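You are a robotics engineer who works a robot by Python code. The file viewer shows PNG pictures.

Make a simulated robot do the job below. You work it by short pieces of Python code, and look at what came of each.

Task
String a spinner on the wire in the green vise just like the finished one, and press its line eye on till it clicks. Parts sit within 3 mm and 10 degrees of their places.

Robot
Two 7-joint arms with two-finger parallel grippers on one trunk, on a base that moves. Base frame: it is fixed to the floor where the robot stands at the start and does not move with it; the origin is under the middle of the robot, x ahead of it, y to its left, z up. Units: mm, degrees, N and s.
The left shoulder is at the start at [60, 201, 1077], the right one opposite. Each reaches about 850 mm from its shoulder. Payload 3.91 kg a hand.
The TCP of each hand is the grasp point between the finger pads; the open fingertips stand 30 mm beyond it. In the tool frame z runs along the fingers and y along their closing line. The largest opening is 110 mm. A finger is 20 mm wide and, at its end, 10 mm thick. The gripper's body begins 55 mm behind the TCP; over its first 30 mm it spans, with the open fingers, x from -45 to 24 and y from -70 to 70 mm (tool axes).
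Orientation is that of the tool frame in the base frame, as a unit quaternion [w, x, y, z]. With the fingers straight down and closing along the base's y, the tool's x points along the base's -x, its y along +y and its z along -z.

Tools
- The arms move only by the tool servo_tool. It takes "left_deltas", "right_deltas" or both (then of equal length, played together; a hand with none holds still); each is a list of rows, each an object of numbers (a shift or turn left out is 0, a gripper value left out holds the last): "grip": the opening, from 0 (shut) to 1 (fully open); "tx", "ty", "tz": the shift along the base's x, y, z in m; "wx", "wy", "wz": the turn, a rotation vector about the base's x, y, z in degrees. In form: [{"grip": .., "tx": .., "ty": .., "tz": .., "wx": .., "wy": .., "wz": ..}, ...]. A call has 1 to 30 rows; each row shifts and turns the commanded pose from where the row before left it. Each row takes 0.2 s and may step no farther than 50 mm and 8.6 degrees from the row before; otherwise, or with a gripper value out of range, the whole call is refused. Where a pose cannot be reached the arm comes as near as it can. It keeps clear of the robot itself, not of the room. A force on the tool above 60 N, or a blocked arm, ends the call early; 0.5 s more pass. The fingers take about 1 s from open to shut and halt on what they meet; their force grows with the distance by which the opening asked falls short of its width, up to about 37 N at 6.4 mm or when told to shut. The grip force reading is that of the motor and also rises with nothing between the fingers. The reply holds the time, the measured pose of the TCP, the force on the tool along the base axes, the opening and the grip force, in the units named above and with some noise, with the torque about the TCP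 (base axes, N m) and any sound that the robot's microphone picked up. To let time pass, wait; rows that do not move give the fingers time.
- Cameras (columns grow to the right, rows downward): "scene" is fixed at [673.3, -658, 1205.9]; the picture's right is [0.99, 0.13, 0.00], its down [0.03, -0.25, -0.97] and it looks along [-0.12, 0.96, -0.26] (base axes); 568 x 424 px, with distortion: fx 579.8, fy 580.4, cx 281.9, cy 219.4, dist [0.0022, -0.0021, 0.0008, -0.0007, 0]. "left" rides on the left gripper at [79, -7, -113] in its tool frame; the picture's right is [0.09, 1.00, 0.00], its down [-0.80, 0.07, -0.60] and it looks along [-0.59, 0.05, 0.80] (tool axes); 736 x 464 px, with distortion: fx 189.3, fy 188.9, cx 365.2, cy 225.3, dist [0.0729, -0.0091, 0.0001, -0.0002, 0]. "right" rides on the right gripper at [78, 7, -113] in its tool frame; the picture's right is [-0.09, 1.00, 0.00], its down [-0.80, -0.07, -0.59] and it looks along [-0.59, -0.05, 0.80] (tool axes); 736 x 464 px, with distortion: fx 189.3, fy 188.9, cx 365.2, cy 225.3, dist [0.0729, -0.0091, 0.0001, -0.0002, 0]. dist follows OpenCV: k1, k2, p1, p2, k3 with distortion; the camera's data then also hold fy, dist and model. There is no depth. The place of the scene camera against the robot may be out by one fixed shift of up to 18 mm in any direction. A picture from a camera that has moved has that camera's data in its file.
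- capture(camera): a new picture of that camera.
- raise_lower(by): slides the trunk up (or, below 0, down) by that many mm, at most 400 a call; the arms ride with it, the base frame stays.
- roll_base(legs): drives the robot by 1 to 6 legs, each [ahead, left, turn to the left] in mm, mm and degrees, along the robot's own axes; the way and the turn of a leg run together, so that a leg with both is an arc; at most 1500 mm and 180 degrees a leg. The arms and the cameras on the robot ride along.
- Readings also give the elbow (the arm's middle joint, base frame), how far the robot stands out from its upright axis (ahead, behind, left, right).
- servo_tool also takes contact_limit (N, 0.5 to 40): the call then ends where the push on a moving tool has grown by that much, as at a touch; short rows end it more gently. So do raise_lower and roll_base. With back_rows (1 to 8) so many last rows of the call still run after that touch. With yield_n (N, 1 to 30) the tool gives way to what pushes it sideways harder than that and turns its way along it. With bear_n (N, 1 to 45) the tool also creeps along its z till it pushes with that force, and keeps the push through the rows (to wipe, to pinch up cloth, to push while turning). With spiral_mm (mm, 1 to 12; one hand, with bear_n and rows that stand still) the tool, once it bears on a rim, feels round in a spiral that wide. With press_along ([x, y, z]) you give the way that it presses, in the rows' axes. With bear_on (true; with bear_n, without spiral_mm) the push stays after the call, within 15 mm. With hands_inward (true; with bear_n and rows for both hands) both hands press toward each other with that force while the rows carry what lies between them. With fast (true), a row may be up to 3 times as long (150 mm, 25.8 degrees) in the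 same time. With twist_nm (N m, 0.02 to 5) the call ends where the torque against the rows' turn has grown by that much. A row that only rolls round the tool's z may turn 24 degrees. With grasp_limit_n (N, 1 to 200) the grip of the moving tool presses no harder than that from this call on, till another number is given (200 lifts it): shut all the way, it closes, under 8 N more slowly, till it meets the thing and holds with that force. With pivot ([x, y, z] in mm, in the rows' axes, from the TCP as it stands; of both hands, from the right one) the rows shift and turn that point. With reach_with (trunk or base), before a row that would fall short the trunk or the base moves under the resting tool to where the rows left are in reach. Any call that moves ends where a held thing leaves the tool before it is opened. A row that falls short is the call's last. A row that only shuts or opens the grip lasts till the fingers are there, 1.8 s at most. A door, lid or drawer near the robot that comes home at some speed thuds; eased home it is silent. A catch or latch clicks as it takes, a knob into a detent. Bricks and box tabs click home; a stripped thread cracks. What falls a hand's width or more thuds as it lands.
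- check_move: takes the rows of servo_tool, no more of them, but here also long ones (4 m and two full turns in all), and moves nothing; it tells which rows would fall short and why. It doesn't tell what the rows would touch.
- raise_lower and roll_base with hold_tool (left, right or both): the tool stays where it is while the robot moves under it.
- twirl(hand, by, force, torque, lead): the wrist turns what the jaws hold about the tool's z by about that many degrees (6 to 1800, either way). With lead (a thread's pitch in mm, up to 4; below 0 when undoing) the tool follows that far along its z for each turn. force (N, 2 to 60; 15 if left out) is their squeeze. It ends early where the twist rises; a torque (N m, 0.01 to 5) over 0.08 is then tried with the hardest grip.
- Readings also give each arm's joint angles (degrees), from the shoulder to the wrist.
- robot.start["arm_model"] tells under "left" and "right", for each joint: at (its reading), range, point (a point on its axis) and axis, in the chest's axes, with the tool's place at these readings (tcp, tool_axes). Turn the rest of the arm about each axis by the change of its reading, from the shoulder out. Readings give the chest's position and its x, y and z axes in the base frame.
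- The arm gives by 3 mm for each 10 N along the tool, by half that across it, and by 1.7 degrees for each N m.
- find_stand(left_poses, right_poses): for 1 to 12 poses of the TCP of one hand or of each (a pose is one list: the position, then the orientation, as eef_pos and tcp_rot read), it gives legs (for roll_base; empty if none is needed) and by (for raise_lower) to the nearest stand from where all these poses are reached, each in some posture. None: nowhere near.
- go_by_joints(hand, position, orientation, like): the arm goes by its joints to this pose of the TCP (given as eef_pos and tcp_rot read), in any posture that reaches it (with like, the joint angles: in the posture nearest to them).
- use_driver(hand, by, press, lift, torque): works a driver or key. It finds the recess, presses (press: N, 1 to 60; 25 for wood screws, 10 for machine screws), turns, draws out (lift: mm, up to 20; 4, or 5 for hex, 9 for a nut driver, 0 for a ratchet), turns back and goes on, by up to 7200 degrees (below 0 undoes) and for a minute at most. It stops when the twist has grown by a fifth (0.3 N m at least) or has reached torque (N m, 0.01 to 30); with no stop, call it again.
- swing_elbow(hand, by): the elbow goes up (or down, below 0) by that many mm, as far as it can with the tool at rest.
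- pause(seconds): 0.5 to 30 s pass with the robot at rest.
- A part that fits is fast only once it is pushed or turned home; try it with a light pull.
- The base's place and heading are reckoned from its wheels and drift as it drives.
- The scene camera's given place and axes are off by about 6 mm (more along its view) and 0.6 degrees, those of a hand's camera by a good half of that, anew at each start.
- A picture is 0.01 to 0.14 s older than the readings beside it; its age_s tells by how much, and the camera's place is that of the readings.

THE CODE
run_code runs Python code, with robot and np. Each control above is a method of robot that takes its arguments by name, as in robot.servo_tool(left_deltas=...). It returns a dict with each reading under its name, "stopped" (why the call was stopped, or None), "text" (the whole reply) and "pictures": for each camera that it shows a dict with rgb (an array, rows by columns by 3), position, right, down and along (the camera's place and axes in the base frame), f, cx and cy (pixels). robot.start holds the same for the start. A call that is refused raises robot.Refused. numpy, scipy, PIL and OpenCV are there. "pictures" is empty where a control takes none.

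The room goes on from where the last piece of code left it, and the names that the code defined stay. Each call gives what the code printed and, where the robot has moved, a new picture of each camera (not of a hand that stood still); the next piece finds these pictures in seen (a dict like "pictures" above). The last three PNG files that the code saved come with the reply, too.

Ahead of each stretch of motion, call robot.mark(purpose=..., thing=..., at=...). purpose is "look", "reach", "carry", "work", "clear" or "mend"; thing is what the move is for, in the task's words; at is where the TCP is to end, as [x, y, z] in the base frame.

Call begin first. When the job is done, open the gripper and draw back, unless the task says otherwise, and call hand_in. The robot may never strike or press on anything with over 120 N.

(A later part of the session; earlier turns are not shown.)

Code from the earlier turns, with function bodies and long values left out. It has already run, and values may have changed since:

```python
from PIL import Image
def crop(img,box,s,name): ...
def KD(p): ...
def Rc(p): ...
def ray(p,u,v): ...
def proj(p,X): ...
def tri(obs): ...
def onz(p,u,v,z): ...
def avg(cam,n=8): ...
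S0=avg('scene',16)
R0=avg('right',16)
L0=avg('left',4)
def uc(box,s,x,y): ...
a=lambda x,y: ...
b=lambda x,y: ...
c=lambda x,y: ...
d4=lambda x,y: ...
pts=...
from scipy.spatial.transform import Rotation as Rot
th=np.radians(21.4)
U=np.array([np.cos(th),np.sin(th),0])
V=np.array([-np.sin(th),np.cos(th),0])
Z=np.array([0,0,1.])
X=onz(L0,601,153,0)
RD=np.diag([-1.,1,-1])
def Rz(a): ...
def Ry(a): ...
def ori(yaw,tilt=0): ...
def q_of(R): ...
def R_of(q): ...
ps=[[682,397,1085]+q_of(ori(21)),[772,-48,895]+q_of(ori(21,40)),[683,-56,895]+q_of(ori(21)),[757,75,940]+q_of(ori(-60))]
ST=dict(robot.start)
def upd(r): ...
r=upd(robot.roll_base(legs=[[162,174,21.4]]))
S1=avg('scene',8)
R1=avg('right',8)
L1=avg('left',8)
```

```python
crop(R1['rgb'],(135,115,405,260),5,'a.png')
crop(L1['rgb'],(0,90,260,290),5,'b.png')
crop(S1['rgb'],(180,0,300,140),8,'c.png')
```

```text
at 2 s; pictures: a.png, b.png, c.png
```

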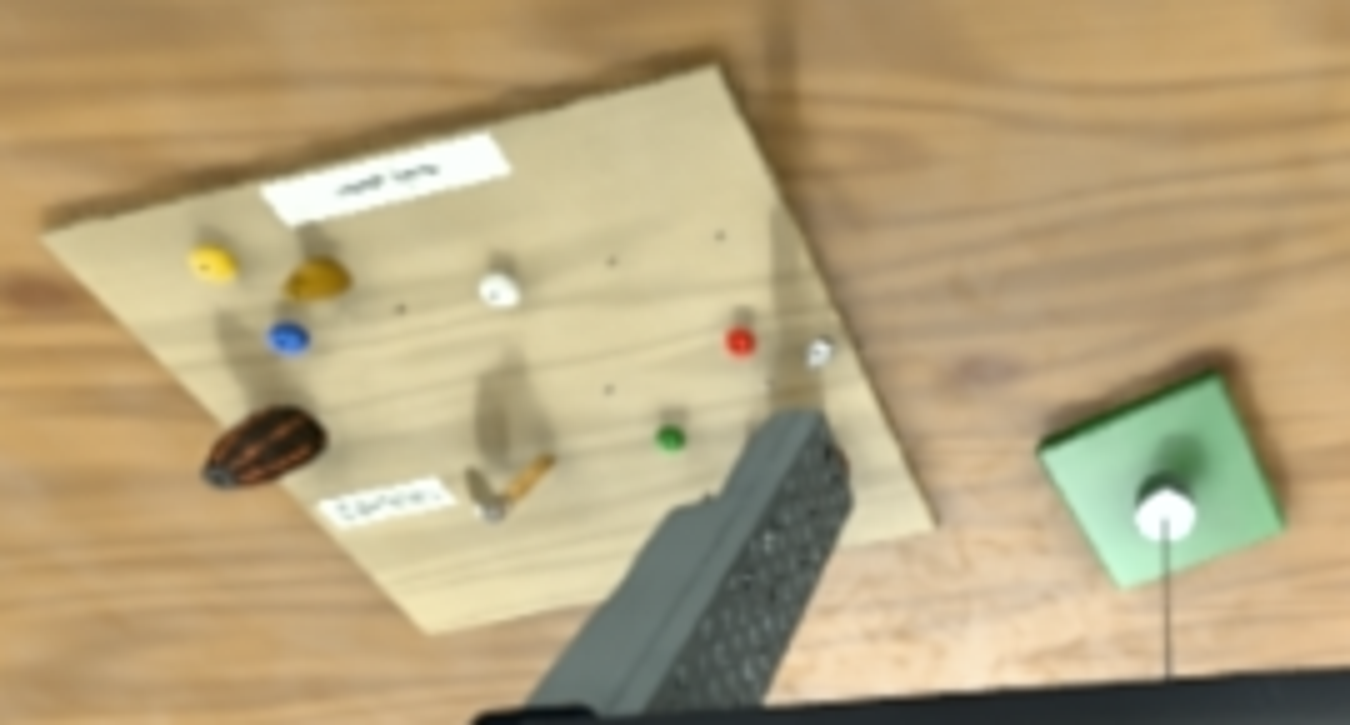

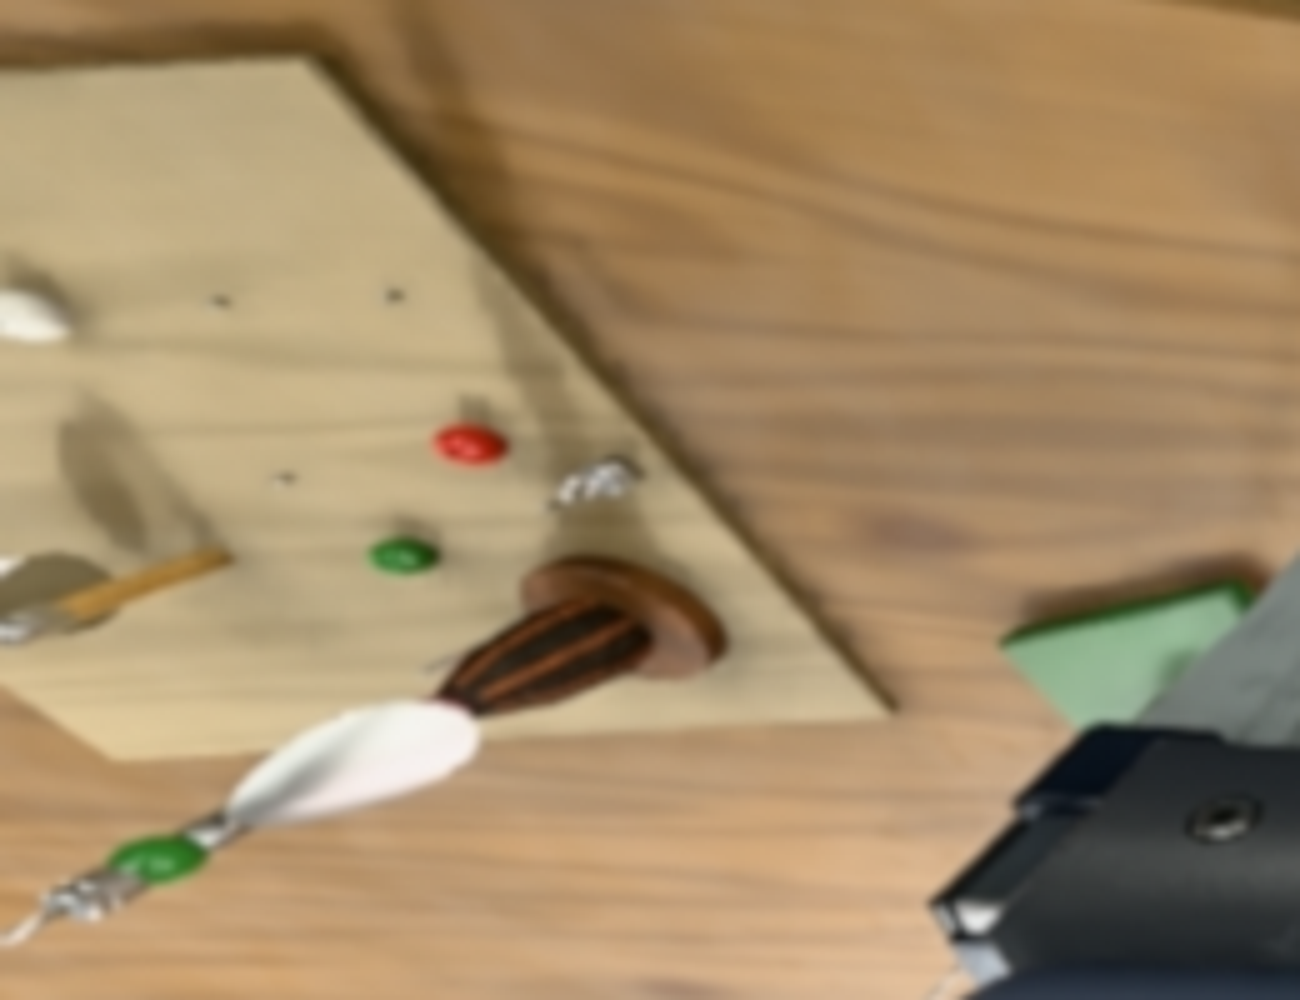

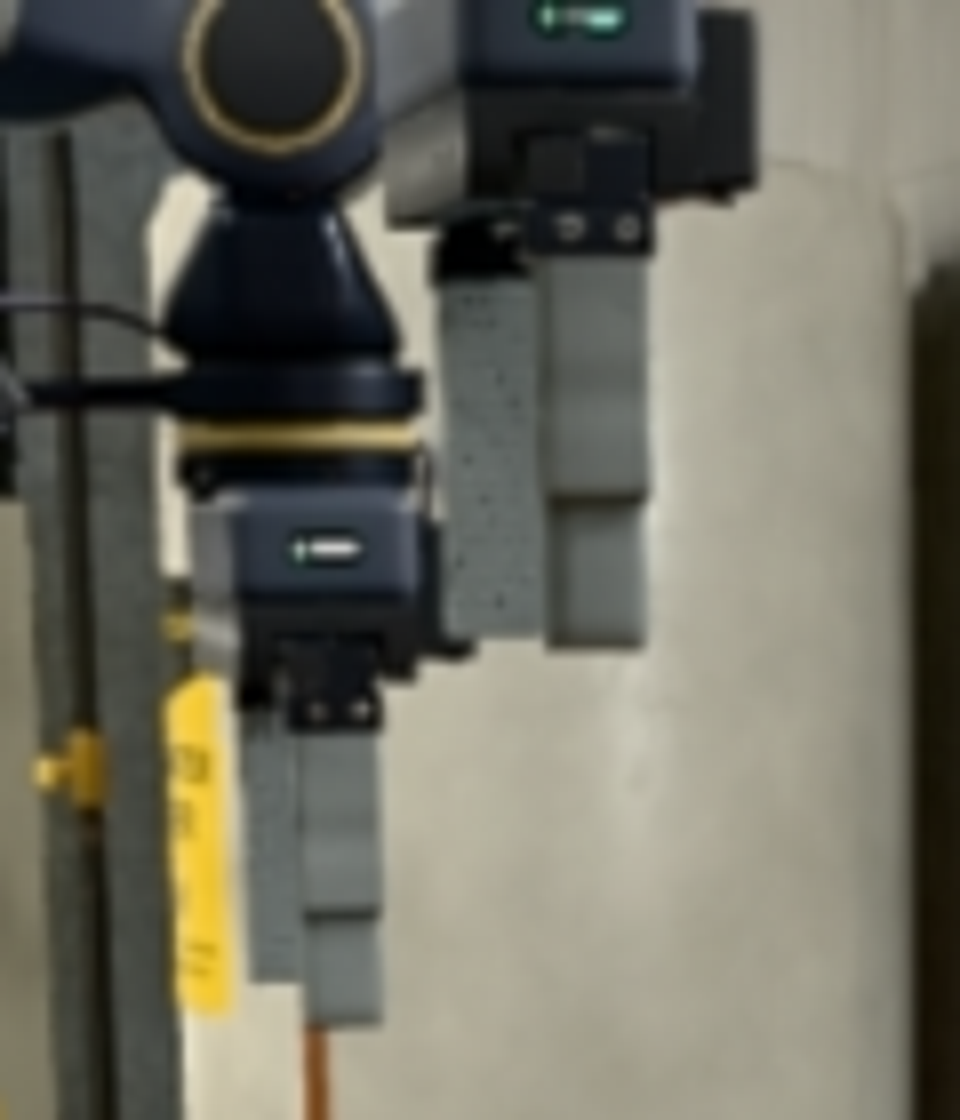

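```python
def tiles(items,name,cols=None):
    ims=[]
    for img,box,s in items:
        im=Image.fromarray(img).crop(box); ims.append(im.resize((im.width*s,im.height*s),Image.BICUBIC))
    cols=cols or len(ims); w=max(i.width for i in ims); h=max(i.height for i in ims); rows=-(-len(ims)//cols)
    o=Image.new('RGB',(w*cols,h*rows))
    for k,i in enumerate(ims): o.paste(i,((k%cols)*w,(k//cols)*h))
    o.save(name)
tiles([(R1['rgb'],(240,180,320,280),8),(R1['rgb'],(415,180,495,280),8)],'a.png')
tiles([(L0['rgb'],(230,175,310,275),8),(L0['rgb'],(420,175,500,275),8)],'b.png')
for n,p,h in (('R',R1,'right'),('L',L1,'left')):
    T=np.array(ST[h+'_eef_pos']);Rt=R_of(ST[h+'_tcp_rot'])
    print(n,Rt.T@(p['position']-T),np.round(Rc(p)@Rt,4).tolist())
    for y in(-55,55):
        for x in(10,-10): print(n,x,y,proj(p,T+Rt@np.array([x,y,30])))
```

```text
R [  79.01    7.7  -112.89] [[-0.0878, 0.9961, 0.0003], [-0.8026, -0.0706, -0.5924], [-0.5901, -0.0523, 0.8056]]
R 10 -55 [297.43 195.49]
R -10 -55 [304.27 215.51]
R 10 55 [431.66 184.67]
R -10 55 [428.75 206.2 ]
L [  77.18   -7.44 -113.72] [[0.087, 0.9963, -0.0003], [-0.8013, 0.0699, -0.5943], [-0.592, 0.0519, 0.8043]]
L 10 -55 [298.43 181.65]
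L -10 -55 [301.42 203.47]
L 10 55 [433.16 192.54]
L -10 55 [426.28 212.81]
at 2 s; pictures: a.png, b.png
```

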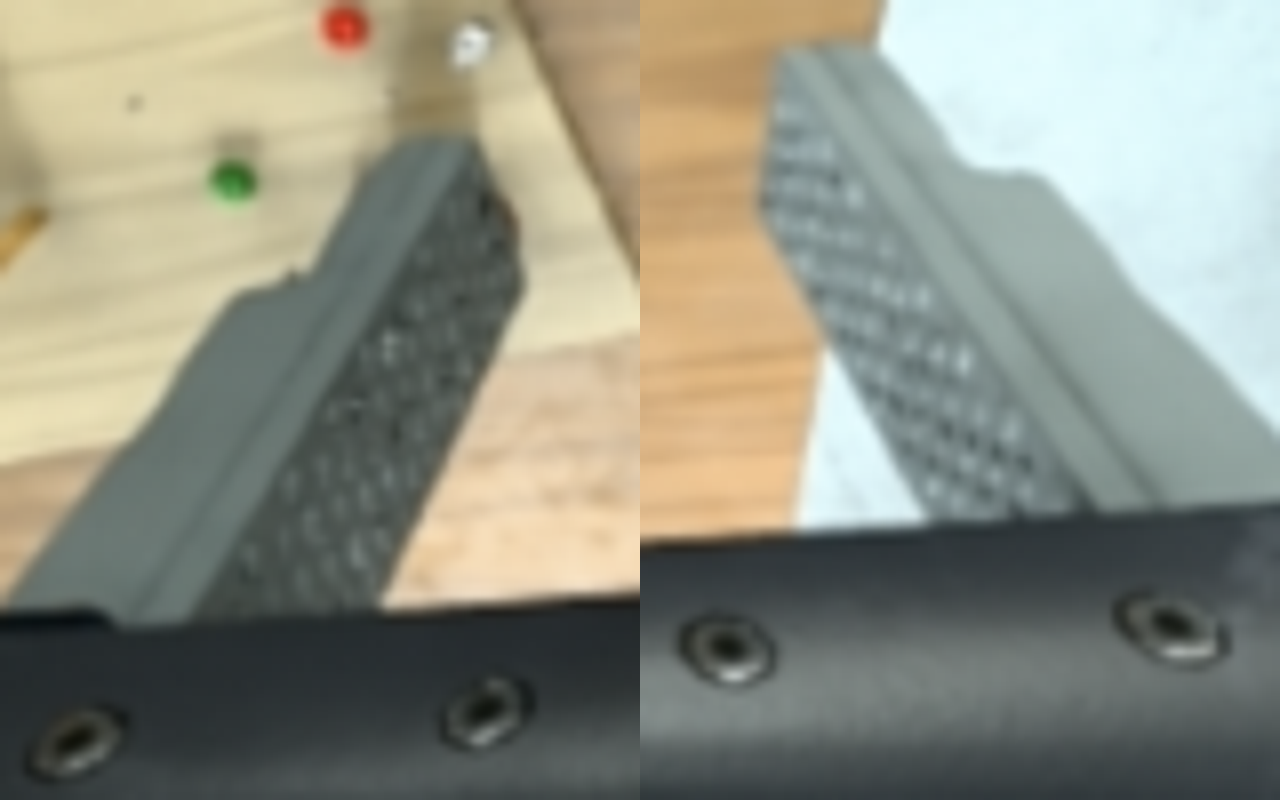

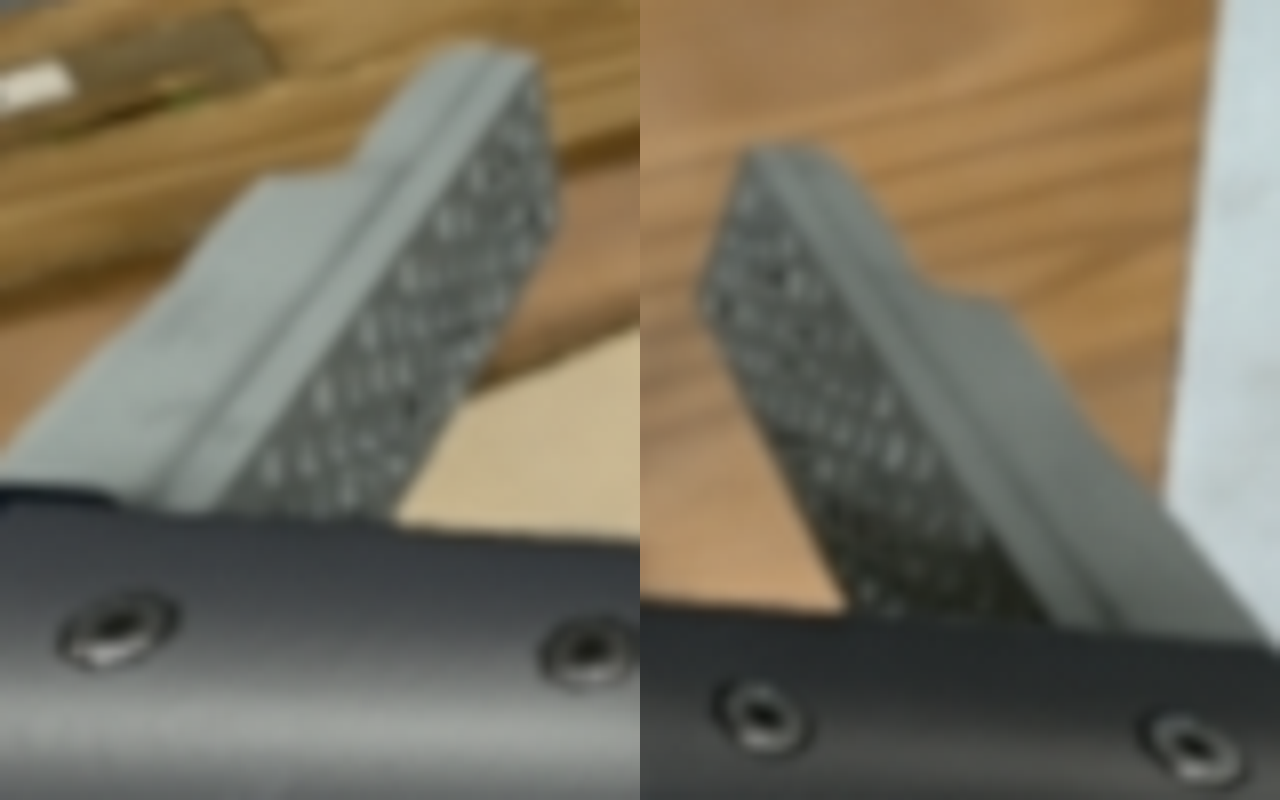

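```python
for i in range(4):
    r=robot.capture(camera='right'); p=r['pictures']['right']; print(r.keys(),p['position'],p['along'].tolist(),p['age_s'])
print(seen['right']['position'],seen['left']['position'],L1['position'],R0['position'],L0['position'])
r=robot.check_move(right_deltas=[{'tz':0.0}]); print(r)
```

```text
dict_keys(['stopped', 'text', 'taken', 'pictures']) [ 402.9  308.7 1313.4] [0.571, 0.1573, -0.8057] 0.107
dict_keys(['stopped', 'text', 'taken', 'pictures']) [ 402.9  308.7 1313.4] [0.571, 0.1573, -0.8057] 0.107
dict_keys(['stopped', 'text', 'taken', 'pictures']) [ 402.9  308.7 1313.4] [0.571, 0.1573, -0.8057] 0.107
dict_keys(['stopped', 'text', 'taken', 'pictures']) [ 402.9  308.7 1313.4] [0.571, 0.1573, -0.8057] 0.107
[ 402.9  308.7 1313.4] [ 299.   537.2 1212.9] [ 299.   537.2 1212.9] [ 298.1    7.2 1313.8] [ 279.4  258.3 1213.4]
{'stopped': None, 'text': 'every row is in reach', 'every row is in reach': '', 'pictures': {}}
at 2 s; pictures: scene
```

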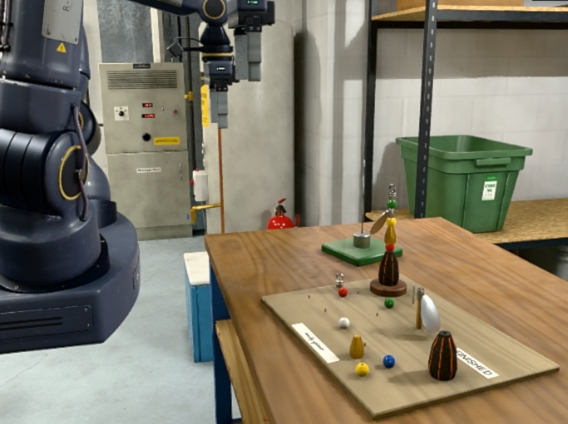

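```python
from scipy.optimize import least_squares
from scipy import ndimage as ndi
def orth(M): u,s,vt=np.linalg.svd(M); return u@vt
MM={'right':orth(np.array([[-0.0872,0.9962,0],[-0.8022,-0.0702,-0.5928],[-0.5906,-0.0517,0.8053]])),'left':orth(np.array([[0.0872,0.9962,0],[-0.8015,0.0702,-0.5938],[-0.5915,0.0518,0.8046]]))}
mm={'right':np.array([78.4,6.9,-113.]),'left':np.array([78.6,-6.9,-113.2])}
def toolpose(p,h):
    Rt=orth(Rc(p).T@MM[h]); return np.array(p['position'])-Rt@mm[h],Rt
VIEWS={}; OBS=[]
def addview(n,p,cam,pre=False): VIEWS[n]=dict(p=p,cam=cam,pre=pre)
addview('S',S0,'scene');addview('R0',R0,'right',True);addview('L0',L0,'left',True);addview('R1',R1,'right');addview('L1',L1,'left')
def ob(v,n,uv,s=0.3): OBS.append((v,n,np.array(uv,float),s))
for k,(s,r) in pts.items():
    if k in('bcorner2','brasstop'): continue
    sg=0.3 if k in('red','green','white','yellow','blue','wirebase') else 0.6
    ob('S',k,s,sg); ob('R0',k,r,sg)
ob('S','bcorner2',(261,296),1.0); ob('R0','bcorner2',c(595,55),0.6)
e=lambda x,y:uc((135,115),5,x,y); f=lambda x,y:uc((0,90),5,x,y)
for k,xy in dict(red=(740,342),green=(670,438),white=(499,290),yellow=(213,264),blue=(289,339),wirebase=(1165,515),p1=(719,236),p2=(612,261),p3=(608,389),p4=(401,309),skirttop=(220,475)).items(): ob('R1',k,e(*xy))
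for k,xy in dict(bcorner=(42,236),bcorner2=(715,66),bcorner3=(936,528),bcorner4=(428,635),visecorner=(1215,374),vc2=(1038,452),clevtop=(489,513),postbase=(549,460)).items(): ob('R1',k,e(*xy),0.6)
for k,xy in dict(red=(471,444),green=(404,555),p1=(394,295),p2=(220,301),p3=(285,478),fgreen=(157,859)).items(): ob('L1',k,f(*xy),0.4)
for k,xy in dict(bcorner2=(305,60),bcorner3=(893,713),vc2=(1002,647),postbase=(222,555)).items(): ob('L1',k,f(*xy),0.7)
for k,xy in dict(p1=(116,626),p2=(181,683),p3=(388,697),p4=(339,818)).items(): ob('S',k,d4(*xy))
ob('S','skirttop',b(918,503)); ob('S','clevtop',b(724,155),0.6); ob('S','postbase',b(710,466),0.5); ob('S','fgreen',a(575,432)); ob('S','vc2',a(305,890),0.7); ob('S','bcorner4',(559,366),1)
ob('S','tc',(205,235),1); ob('L0','tc',(495,142),1); ob('R0','tc',(629.5,80),1); ob('R1','tc',(463.5,81),1)
# tool-fixed points: (view that sees, view that gives the tool pose, point, uv, sigma)
TOB=[]
for uv,P_ in [(uc((240,180),8,476,138),(10,-55,30)),(uc((240,180),8,527,292),(-10,-55,30)),(uc((415,180),8,778-640,50),(10,55,30)),(uc((415,180),8,757-640,213),(-10,55,30))]: TOB.append(('R1','R1',P_,uv,0.4))
for uv,P_ in [(uc((230,175),8,538,55),(10,-55,30)),(uc((230,175),8,561,222),(-10,-55,30)),(uc((420,175),8,745-640,146),(10,55,30)),(uc((420,175),8,695-640,300),(-10,55,30))]: TOB.append(('L1','L1',P_,uv,0.4))
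g=lambda x,y:uc((180,0),8,x,y)
TOB+= [('S','R1',(0,-63,30),g(596,649),0.6),('S','R1',(10,58,30),g(444,637),0.8),('S','L1',(0,-63,30),g(344,1025),0.6),('S','L1',(10,58,30),g(250,982),0.8)]
CAL={c_:np.zeros(6) for c_ in('scene','left','right')}; DRIFT=np.zeros(3); LM={}; VN={}
def corr(p,cam,cal=None,drift=None,vn=None):
    c_=CAL[cam] if cal is None else cal
    R=Rc(p); pos=np.array(p['position'],float)+R.T@c_[:3]
    R=Rot.from_rotvec(np.radians(c_[3:])).as_matrix()@orth(R)
    if drift is not None:
        A=Rz(drift[2]); pos=A@pos+np.array([drift[0],drift[1],0]); R=R@A.T
    if vn is not None:
        pos=pos+vn[:3]; R=R@Rot.from_rotvec(np.radians(vn[3:])).as_matrix().T
    q=dict(p); q['position']=pos; q['right'],q['down'],q['along']=R; return q
def pj(p,X):
    Xc=(np.asarray(X,float)-p['position'])@Rc(p).T; x=Xc[...,0]/Xc[...,2]; y=Xc[...,1]/Xc[...,2]; r2=x*x+y*y; k1,k2,p1,p2,_=p['dist']
    s=1+k1*r2+k2*r2*r2
    return np.stack([p['f']*(x*s+2*p1*x*y+p2*(r2+2*x*x))+p['cx'],p['fy']*(y*s+p1*(r2+2*y*y)+2*p2*x*y)+p['cy']],-1)
def BA(show=True):
    global DRIFT
    names=sorted({o[1] for o in OBS if sum(q[1]==o[1] for q in OBS)>1}); vs=[v for v in VIEWS if VIEWS[v]['cam']!='scene']
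    for n in names:
        if n not in LM: LM[n]=tri([(VIEWS[o[0]]['p'],*o[2]) for o in OBS if o[1]==n])[0]
    x0=np.concatenate([CAL['scene'],CAL['left'],CAL['right'],DRIFT]+[VN.get(v,np.zeros(6)) for v in vs]+[LM[n] for n in names])
    G={v:[o for o in OBS if o[0]==v and o[1] in names] for v in VIEWS}
    GI={v:(np.array([names.index(o[1]) for o in G[v]],int),np.array([o[2] for o in G[v]]),np.array([o[3] for o in G[v]])) for v in VIEWS if G[v]}
    TP={v:toolpose(VIEWS[v]['p'],VIEWS[v]['cam']) for v in vs}
    def unpack(x):
        return dict(scene=x[:6],left=x[6:12],right=x[12:18]),x[18:21],{v:x[21+6*i:27+6*i] for i,v in enumerate(vs)},x[21+6*len(vs):].reshape(-1,3)
    def res(x,det=False):
        cal,dr,vn,X=unpack(x); out=[cal['scene']/np.array([12,12,12,.5,.5,.5]),cal['left']/np.array([2,2,2,.3,.3,.3]),cal['right']/np.array([2,2,2,.3,.3,.3]),dr/np.array([8,8,1.])]+[vn[v]/np.array([.6,.6,.6,.08,.08,.08]) for v in vs]
        C={v:corr(w['p'],w['cam'],cal[w['cam']],dr if w['pre'] else None,vn.get(v)) for v,w in VIEWS.items()}
        for v,(i,uv,s) in GI.items():
            d=pj(C[v],X[i])-uv; out.append((d/s[:,None]).ravel())
            if det: print(v,'rms %.2f'%np.sqrt((d**2).mean()),[(names[j],dd.round(1).tolist()) for j,dd,ss in zip(i,d,s) if np.abs(dd).max()>2*ss])
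        C0={}
        for v,w,P_,uv,s in TOB:
            T,Rt=TP[w]
            if v==w:
                if v not in C0: C0[v]=corr(VIEWS[v]['p'],VIEWS[v]['cam'],cal[VIEWS[v]['cam']])
                d=pj(C0[v],T+Rt@np.array(P_))-uv
            else: d=pj(C[v],T+Rt@np.array(P_)+vn[w][:3])-uv
            out.append(d/s)
            if det and np.abs(d).max()>1.5*s: print('tool',v,w,P_,d)
        return np.concatenate(out)
    s=least_squares(res,x0,loss='soft_l1',f_scale=2.)
    cal,DRIFT,vn,X=unpack(s.x); CAL.update(cal); VN.update(vn)
    for n,x in zip(names,X): LM[n]=x
    if show:
        res(s.x,True); print(CAL,DRIFT); print({v:vn[v] for v in vs[-4:]})
        for n in names: print(n,LM[n])
BA()
```

```text
S rms 0.21 []
R0 rms 0.21 []
L0 rms 0.48 []
R1 rms 0.20 [('skirttop', [-0.0, 0.7])]
L1 rms 0.17 []
tool L1 L1 (-10, -55, 30) [0.3  0.85]
tool L1 L1 (10, 55, 30) [ 0.21 -0.8 ]
{'scene': array([-7.89,  8.09,  9.05,  0.19,  0.06, -0.34]), 'left': array([ 0.81,  1.53,  1.86,  0.05,  0.22, -0.03]), 'right': array([-0.81, -1.44, -2.08,  0.14, -0.23, -0.13])} [-1.13  0.13 -0.46]
{'R0': array([-0.17,  0.08,  0.06,  0.03,  0.02,  0.02]), 'L0': array([ 0.16, -0.08, -0.02, -0.01, -0.02, -0.01]), 'R1': array([ 0.2 ,  0.15, -0.03,  0.01, -0.05,  0.01]), 'L1': array([-0.18, -0.16,  0.02, -0.01,  0.02, -0.02])}
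bcorner [ 689.21 -133.55  855.16]
bcorner2 [527.76 150.96 857.44]
bcorner3 [744.27 271.25 854.41]
bcorner4 [903.76 -13.5  856.98]
blue [707.69 -39.08 864.37]
clevtop [750.63  64.93 913.32]
fgreen [717.52 192.9  995.38]
green [715.95 129.86 865.25]
p1 [599.31 152.71 860.1 ]
p2 [626.2  104.66 859.77]
p3 [697.95  99.13 860.5 ]
p4 [680.41   9.1  859.44]
postbase [751.56  65.38 858.67]
red [649.16 163.77 865.27]
skirttop [765.43 -51.02 909.08]
tc [353.74 489.5  847.09]
vc2 [672.41 318.72 861.89]
visecorner [602.26 397.61 863.52]
white [653.64  56.7  865.05]
wirebase [677.37 392.21 889.79]
wiretip [ 677.71  392.26 1028.94]
yellow [677.19 -61.07 864.42]
at 2 s; pictures: none, as the robot has not moved
```

```python
from PIL import ImageDraw
def cam(v):
    w=VIEWS[v]; return corr(w['p'],w['cam'],None,DRIFT if w['pre'] else None,VN.get(v))
def rect(p,C,w,z0,z1,s=8,ex=None,ez=Z,grid=5,raw=False):
    # picture of the plane through C (upright, facing the camera unless ex is given); heights z0..z1 relative to C
    C=np.array(C,float)
    if ex is None:
        d=C-p['position']; ex=np.cross(d,ez); ex/=np.linalg.norm(ex)
    xs=(np.arange(int(2*w*s))+.5)/s-w; zs=z1-(np.arange(int((z1-z0)*s))+.5)/s
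    X=C+xs[None,:,None]*ex+zs[:,None,None]*ez
    uv=pj(p,X); src=p.get('rgbf',p['rgb']).astype(float)
    im=np.stack([ndi.map_coordinates(src[...,k],[uv[...,1],uv[...,0]],order=3,mode='nearest') for k in range(3)],-1)
    if raw: return im,xs,zs,ex
    im=Image.fromarray(im.clip(0,255).astype(np.uint8)); dr=ImageDraw.Draw(im)
    for z in range(int(np.ceil(z0/grid)*grid),int(z1)+1,grid):
        y=(z1-z)*s; dr.line([(0,y),(10,y)],fill=(0,255,255)); dr.line([(im.width-10,y),(im.width,y)],fill=(0,255,255)); dr.text((12,y-5),str(z),fill=(0,255,255))
        dr.point([(w*s,y),(w*s-1,y),(w*s,y-1),(w*s-1,y-1)],fill=(255,0,255))
    for x in range(-int(w//grid*grid),int(w)+1,grid):
        xx=(x+w)*s; dr.line([(xx,0),(xx,10)],fill=(0,255,255)); dr.line([(xx,im.height-10),(xx,im.height)],fill=(0,255,255)); dr.text((xx-5,11),str(x),fill=(0,255,255))
    return im
def hcat(ims,name):
    o=Image.new('RGB',(sum(i.width+4 for i in ims),max(i.height for i in ims))); x=0
    for i in ims: o.paste(i,(x,0)); x+=i.width+4
    o.save(name)
Sc=cam('S')
brass,_=tri([(Sc,*b(215,660)),(cam('R1'),*e(325,277)),(cam('R0'),*c(234,342))]); print(brass,_)
eye,_=tri([(Sc,*b(76,95)),(cam('R1'),*e(819,352)),(cam('L1'),*f(603,478))]); print(eye,_)
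zb=857.5
def xy(X,z): return np.array([X[0],X[1],z])
hcat([rect(Sc,xy(LM['skirttop'],zb),22,-8,62,10),rect(Sc,xy(brass,zb),13,-8,62,10),rect(Sc,xy(LM['clevtop'],zb),25,-8,62,10),rect(Sc,xy(eye,zb),12,-8,62,10)],'a.png')
hcat([rect(Sc,xy(LM[k],zb),12,-5,20,12) for k in('red','yellow','green','blue','white')],'b.png')
hcat([rect(Sc,xy(LM['fgreen'],zb),40,-5,175,6),rect(Sc,LM['wirebase'],25,-15,165,6),rect(cam('L1'),xy(LM['fgreen'],zb),40,-5,175,6)],'c.png')
```

```text
[671.1  -18.16 862.52] [np.float64(0.33336237638135435), np.float64(0.16028611941987878), np.float64(0.4315288741943757)]
[643.05 201.49 866.89] [np.float64(0.46386915292804587), np.float64(0.2665606343172007), np.float64(0.6106189717066984)]
at 2 s; pictures: a.png, b.png, c.png
```

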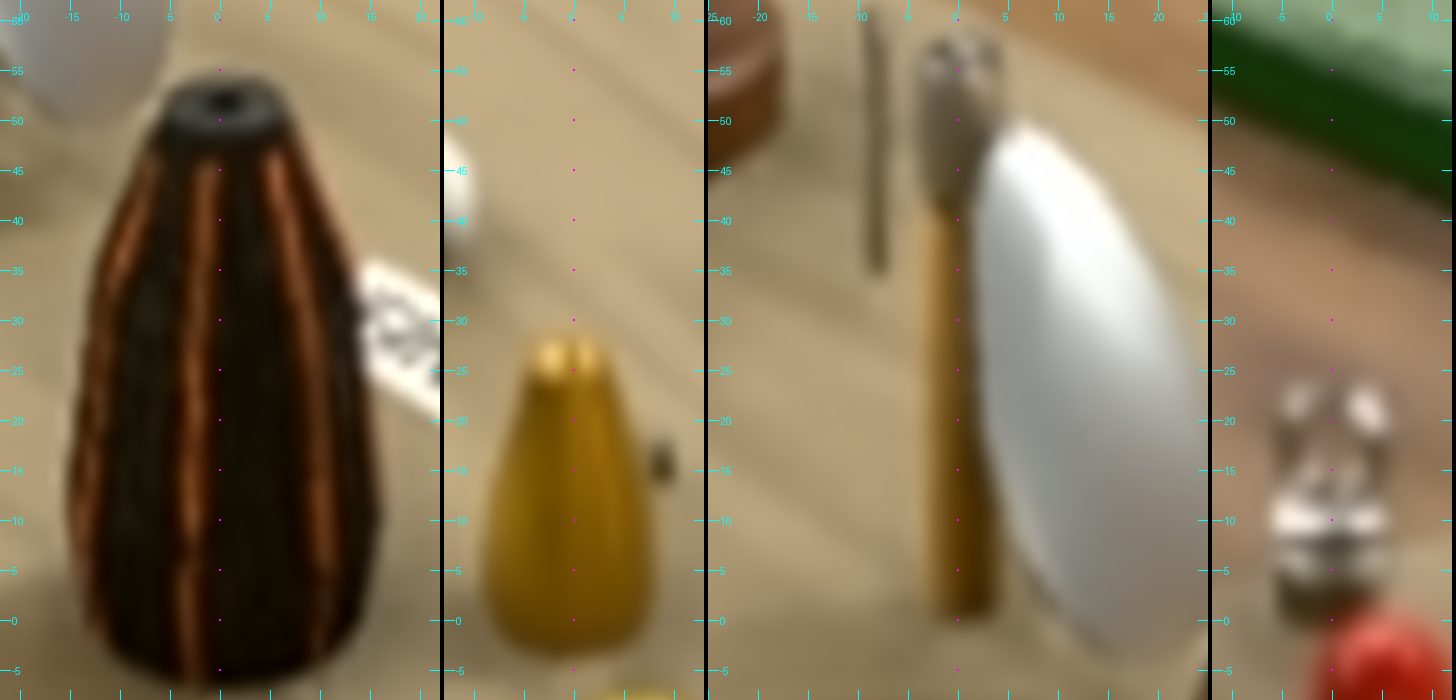

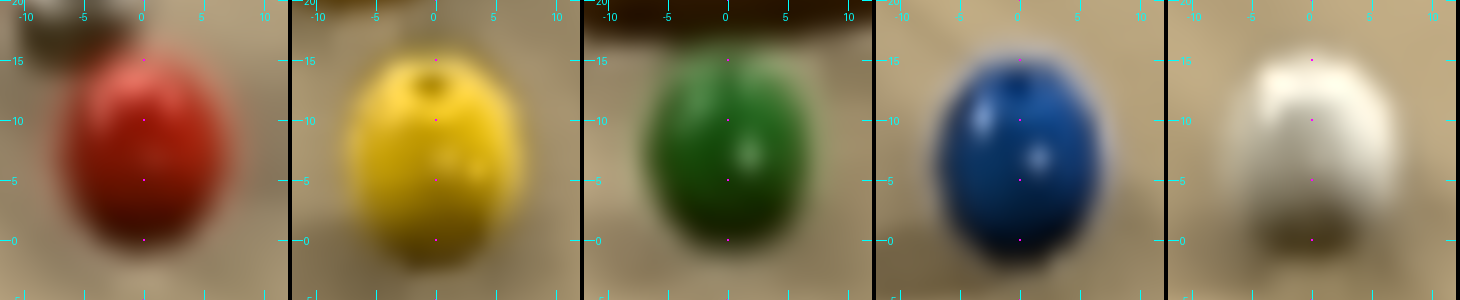

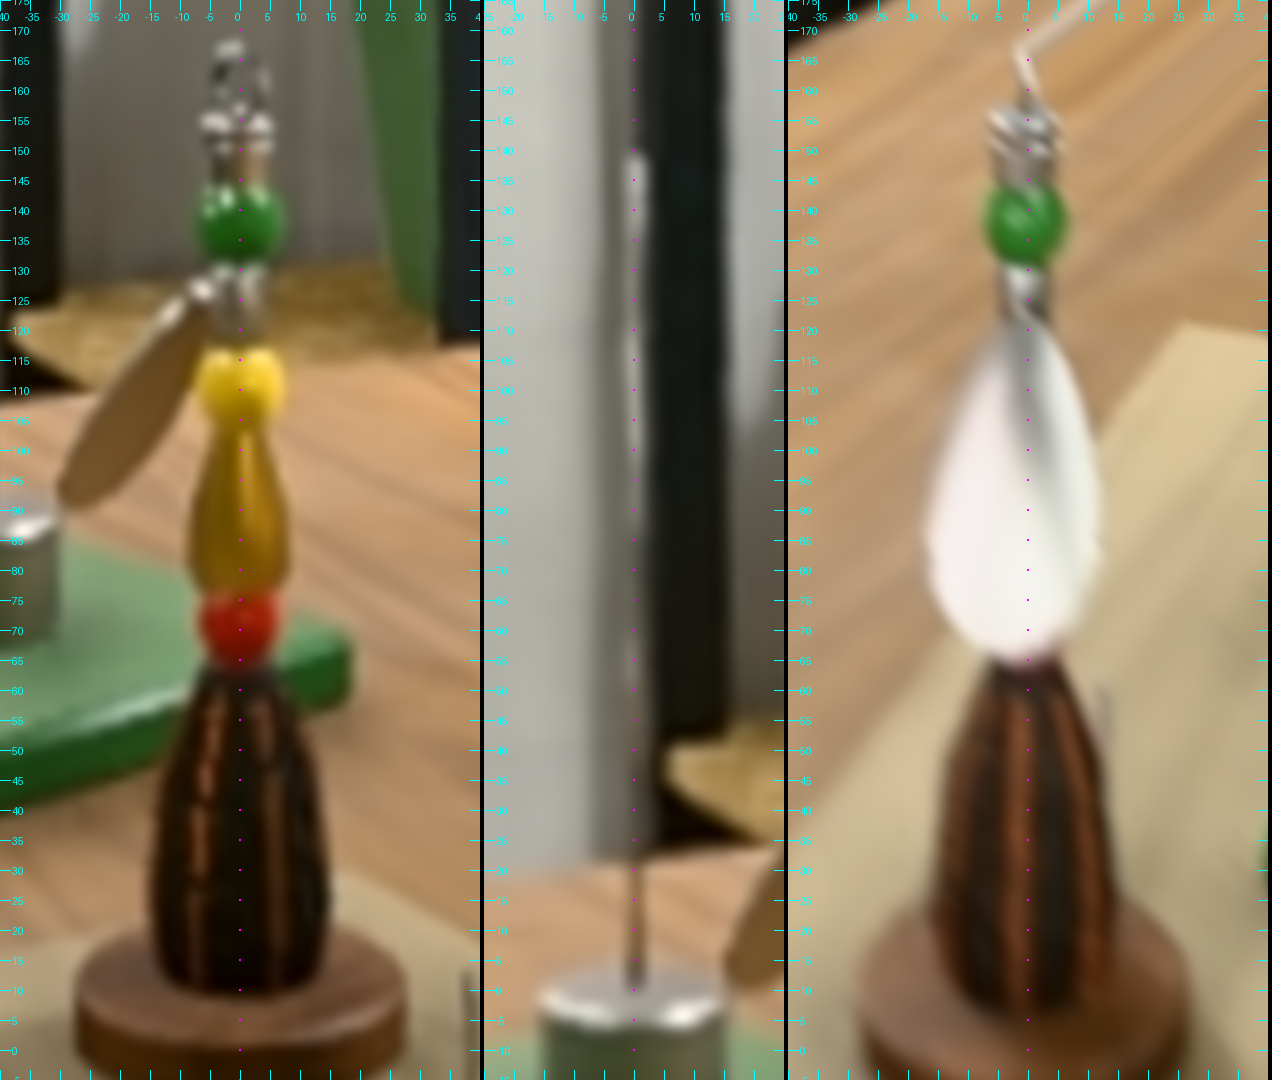

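```python
from scipy.spatial.transform import Slerp
LOG=[]
def now(h):
    p=robot.capture(camera=h)['pictures'][h]; return toolpose(p,h)
def path(h,wps,R1_=None,grip=None,step=40,astep=7.5,blend=30,rspan=(0,1),gspan=(0,0.7),start=None,g0=None,nmin=2):
    T,R=start or now(h); R1_=R if R1_ is None else R1_
    P=[T]+[np.array(w,float) for w in wps]; pts_=[P[0]]
    for i in range(1,len(P)-1):
        d0=P[i]-P[i-1]; d1=P[i+1]-P[i]; l0=np.linalg.norm(d0); l1=np.linalg.norm(d1)
        A=P[i]-d0/l0*min(blend,l0/2); B=P[i]+d1/l1*min(blend,l1/2)
        pts_+=[(1-t)**2*A+2*t*(1-t)*P[i]+t*t*B for t in np.linspace(0,1,12)]
    pts_=np.array(pts_+[P[-1]]); s=np.r_[0,np.cumsum(np.linalg.norm(np.diff(pts_,axis=0),axis=1))]; Ltot=max(s[-1],1e-6)
    rv=Rot.from_matrix(R1_@R.T).as_rotvec(degrees=True)
    if g0 is None: g0=ST[h+'_finger_gap']/110
    for n in range(nmin,61):
        t=np.linspace(0,1,n+1); k=0.25
        u=np.where(t<k,t*t/(2*k),np.where(t>1-k,(1-k)-(1-t)**2/(2*k),t-k/2))/(1-k)
        X=np.stack([np.interp(u*Ltot,s,pts_[:,j]) for j in range(3)],1); w=np.clip((u-rspan[0])/(rspan[1]-rspan[0]),0,1)
        if np.linalg.norm(np.diff(X,axis=0),axis=1).max()<=step and np.diff(w).max()*np.linalg.norm(rv)<=astep: break
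    rows=[]
    for i in range(n):
        d=(X[i+1]-X[i])/1000; a_=rv*(w[i+1]-w[i])
        row=dict(tx=d[0],ty=d[1],tz=d[2],wx=a_[0],wy=a_[1],wz=a_[2])
        if grip is not None and t[i+1]>gspan[0]: row['grip']=grip
        rows.append({k_:float(v) for k_,v in row.items()})
    return rows
def brief(r,h):
    T,R=now(h)
    if h+'_eef_pos' in r: LOG.append((h,R.T@(np.array(r[h+'_eef_pos'])-T)))
    skip=('pictures','text','chest axes','stands out','robot x, y, heading','trunk travel left (down, up)')
    o='left' if h=='right' else 'right'
    print({k:v for k,v in r.items() if k not in skip and not k.startswith(o)}); print('  T',T,'z',R[:,2].round(4).tolist(),'yaw %.2f'%np.degrees(np.arctan2(-R[0,1],R[1,1])))
    return T,R
def run(h,rows,**kw):
    for i in range(0,len(rows),30):
        r=upd(robot.servo_tool(**{h+'_deltas':rows[i:i+30]},**kw))
        if r['stopped']: break
    brief(r,h); return r
W=LM['wiretip'].copy()
def hd(a): return np.array([np.cos(np.radians(a)),np.sin(np.radians(a)),0])
RV=ori(55,55); camV=xy(W-140*hd(55)+175*hd(145),1000); TV=camV-RV@mm['left']; print(camV,TV)
rowsV=path('left',[TV],RV); print(len(rowsV),robot.check_move(left_deltas=rowsV)['text'])
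RS=ori(10,40); gS=np.array([3,0,23.5]); SK=xy(LM['skirttop'],zb+12)
TS=SK-RS@gS; print(TS)
rows=path('right',[TS-70*RS[:,2]+[0,0,30]],RS); print(len(rows),robot.check_move(right_deltas=rows)['text'])
def one(h,T1,R1_,start=None):
    T,R=start or now(h); d=(T1-T)/1000; w=Rot.from_matrix(R1_@R.T).as_rotvec(degrees=True); return dict(zip(['tx','ty','tz','wx','wy','wz'],map(float,np.r_[d,w])))
seq=[(TS,RS),(TS+[0,0,200],RS),(W+[0,0,30]-ori(55,40)@gS,ori(55,40)),(W+[0,0,-127]-ori(55,40)@gS,ori(55,40)),(xy(LM['red'],890),ori(30)),(W+[0,0,50],ori(55)),(xy(LM['clevtop'],935),ori(-70)),(W+[0,-100,90],ori(30)),(W+[0,0,90],ori(137))]
rr=[one('right',*seq[0])]+[one('right',*seq[i+1],start=seq[i]) for i in range(len(seq)-1)]
print(robot.check_move(right_deltas=rr,left_deltas=[one('left',TV,RV)]+[{}]*(len(rr)-1))['text'])
```

```text
[ 454.06  377.96 1000.  ] [527.45 494.8  999.46]
12 left hand would fall short: row 9, 10, 11, 12 (row 9: the arm would meet the other arm; short by 7.0 mm and 2.0 degrees; another posture of the arm reaches the last pose; with reach_with the robot looks for a place from which the rows are in reach)
[752.82 -53.24 889.43]
17 every row is in reach
every row is in reach
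at 2 s; pictures: scene
```

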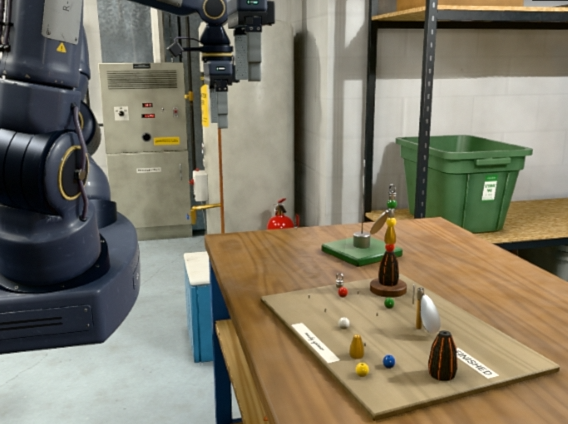

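```python
robot.mark(purpose='reach',thing='skirt of the spinner',at=TS.tolist())
r=run('right',path('right',[TS-55*RS[:,2]+[0,0,20]],RS,grip=0.55))
def snap(h,name,n=8):
    p=avg(h,n); addview(name,p,h); return p
R2=snap('right','R2'); S2=avg('scene',8)
def overlay(v,box,s,name,extra={}):
    p=cam(v); im=Image.fromarray(p['rgb']).crop(box); im=im.resize((im.width*s,im.height*s),Image.BICUBIC); dr=ImageDraw.Draw(im)
    for n,X in {**LM,**extra}.items():
        Xc=Rc(p)@(X-p['position'])
        if Xc[2]<10 or np.hypot(*Xc[:2])/Xc[2]>2.3: continue
        u,v_=pj(p,X); x=(u+.5-box[0])*s; y=(v_+.5-box[1])*s
        dr.ellipse([x-1.5,y-1.5,x+1.5,y+1.5],fill=(255,0,255)); dr.text((x+8,y+8),n,fill=(0,0,255))
    im.save(name)
overlay('R2',(280,120,640,320),4,'a.png')
```

```text
{'stopped': None, 'time_s': 6.7, 'right_eef_pos': [717.6, -61.1, 953.0], 'right_tcp_rot': [0.34, -0.085, 0.936, 0.03], 'right_ft_force': [-0.8, -0.6, 0.5], 'right_moment': [-0.01, 0.01, 0.01], 'right_finger_gap': 60.5, 'right_gripper_force': 0.2, 'right_joint angles': [47.0, 19.0, 13.1, 114.2, 15.3, 0.3, -48.8], 'right_elbow': [388.0, -118.0, 1348.6], "right joints allow a turn about the tool's z of": [360.0, -300.0], 'chest position': [127.8, 195.7, 1076.3]}
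  T [716.35 -61.05 951.97] z [0.6335, 0.1129, -0.7655] yaw 10.25
at 7 s; pictures: scene, right, a.png
```

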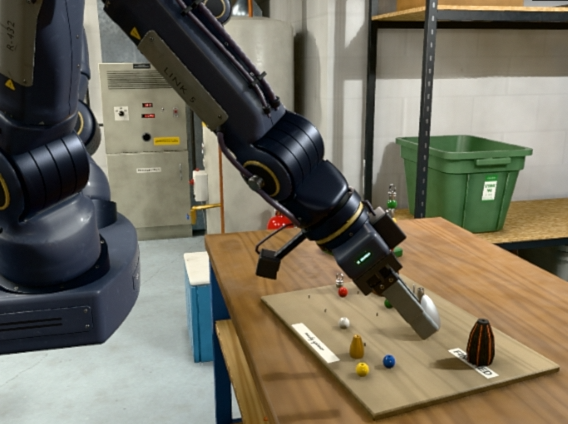

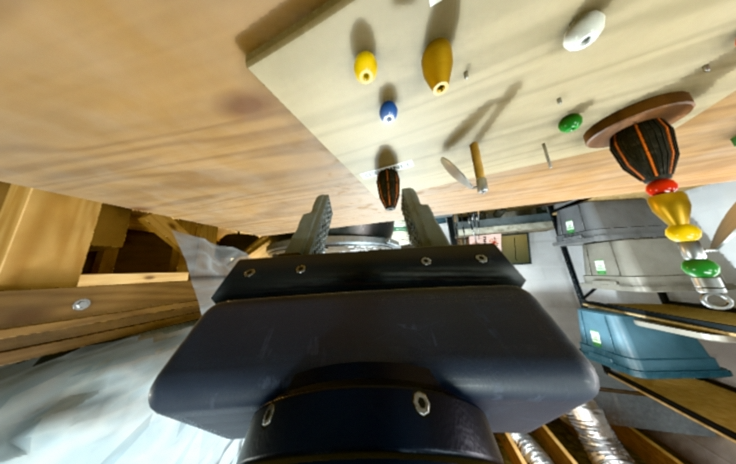

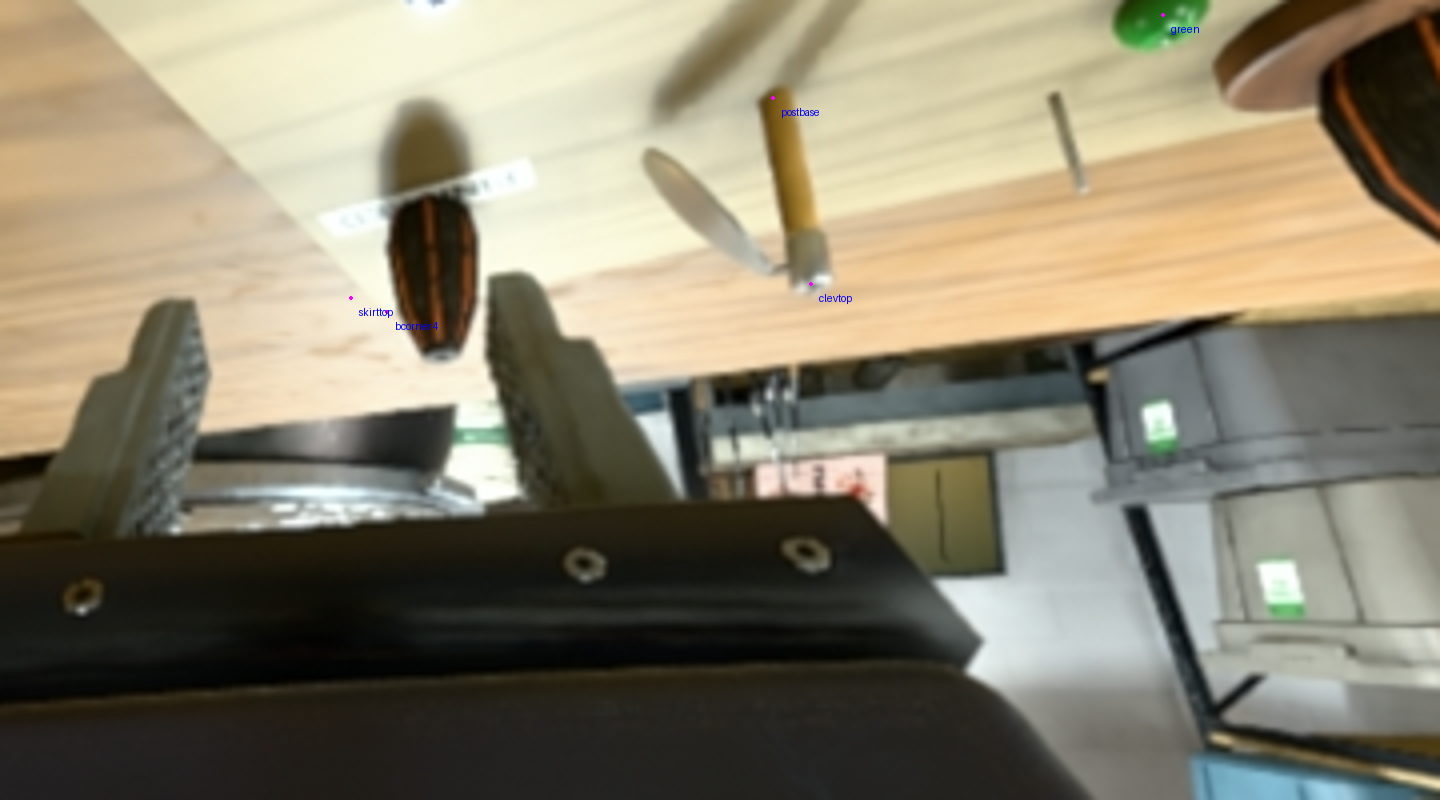

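```python
print(r['text'])
overlay('R2',(230,0,500,220),5,'a.png'); overlay('R2',(500,0,736,320),4,'b.png')
tiles([(S1['rgb'],(330,260,510,390),4),(S2['rgb'],(330,260,510,390),4)],'c.png')
```

```text
time_s: 6.7
left_eef_pos: [369.0, 569.0, 1100.4]
left_tcp_rot: [-0.001, -0.178, 0.984, 0.0]
left_ft_force: [-0.4, 0.1, 0.5]
left_moment: [0.04, 0.0, 0.02]
left_finger_gap: 109.9
left_gripper_force: 0.0
left_joint angles: [-1.2, 0.6, 2.6, 108.4, -20.9, 73.6, 10.3]
left_elbow: [75.6, 516.5, 1393.3]
right_eef_pos: [717.6, -61.1, 953.0]
right_tcp_rot: [0.34, -0.085, 0.936, 0.03]
right_ft_force: [-0.8, -0.6, 0.5]
right_moment: [-0.01, 0.01, 0.01]
right_finger_gap: 60.5
right_gripper_force: 0.2
right_joint angles: [47.0, 19.0, 13.1, 114.2, 15.3, 0.3, -48.8]
right_elbow: [388.0, -118.0, 1348.6]
right joints allow a turn about the tool's z of: [360.0, -300.0]
trunk travel left (down, up): [-521.0, 69.0]
robot x, y, heading: [123.7, 194.1, 20.5]
stands out: [496.0, 287.0, 382.0, 501.0]
chest position: [127.8, 195.7, 1076.3]
chest axes: [[0.9364, 0.3509, -0.0012], [-0.3509, 0.9364, 0.0003], [0.0012, 0.0001, 1.0]]
at 7 s; pictures: a.png, b.png, c.png
```

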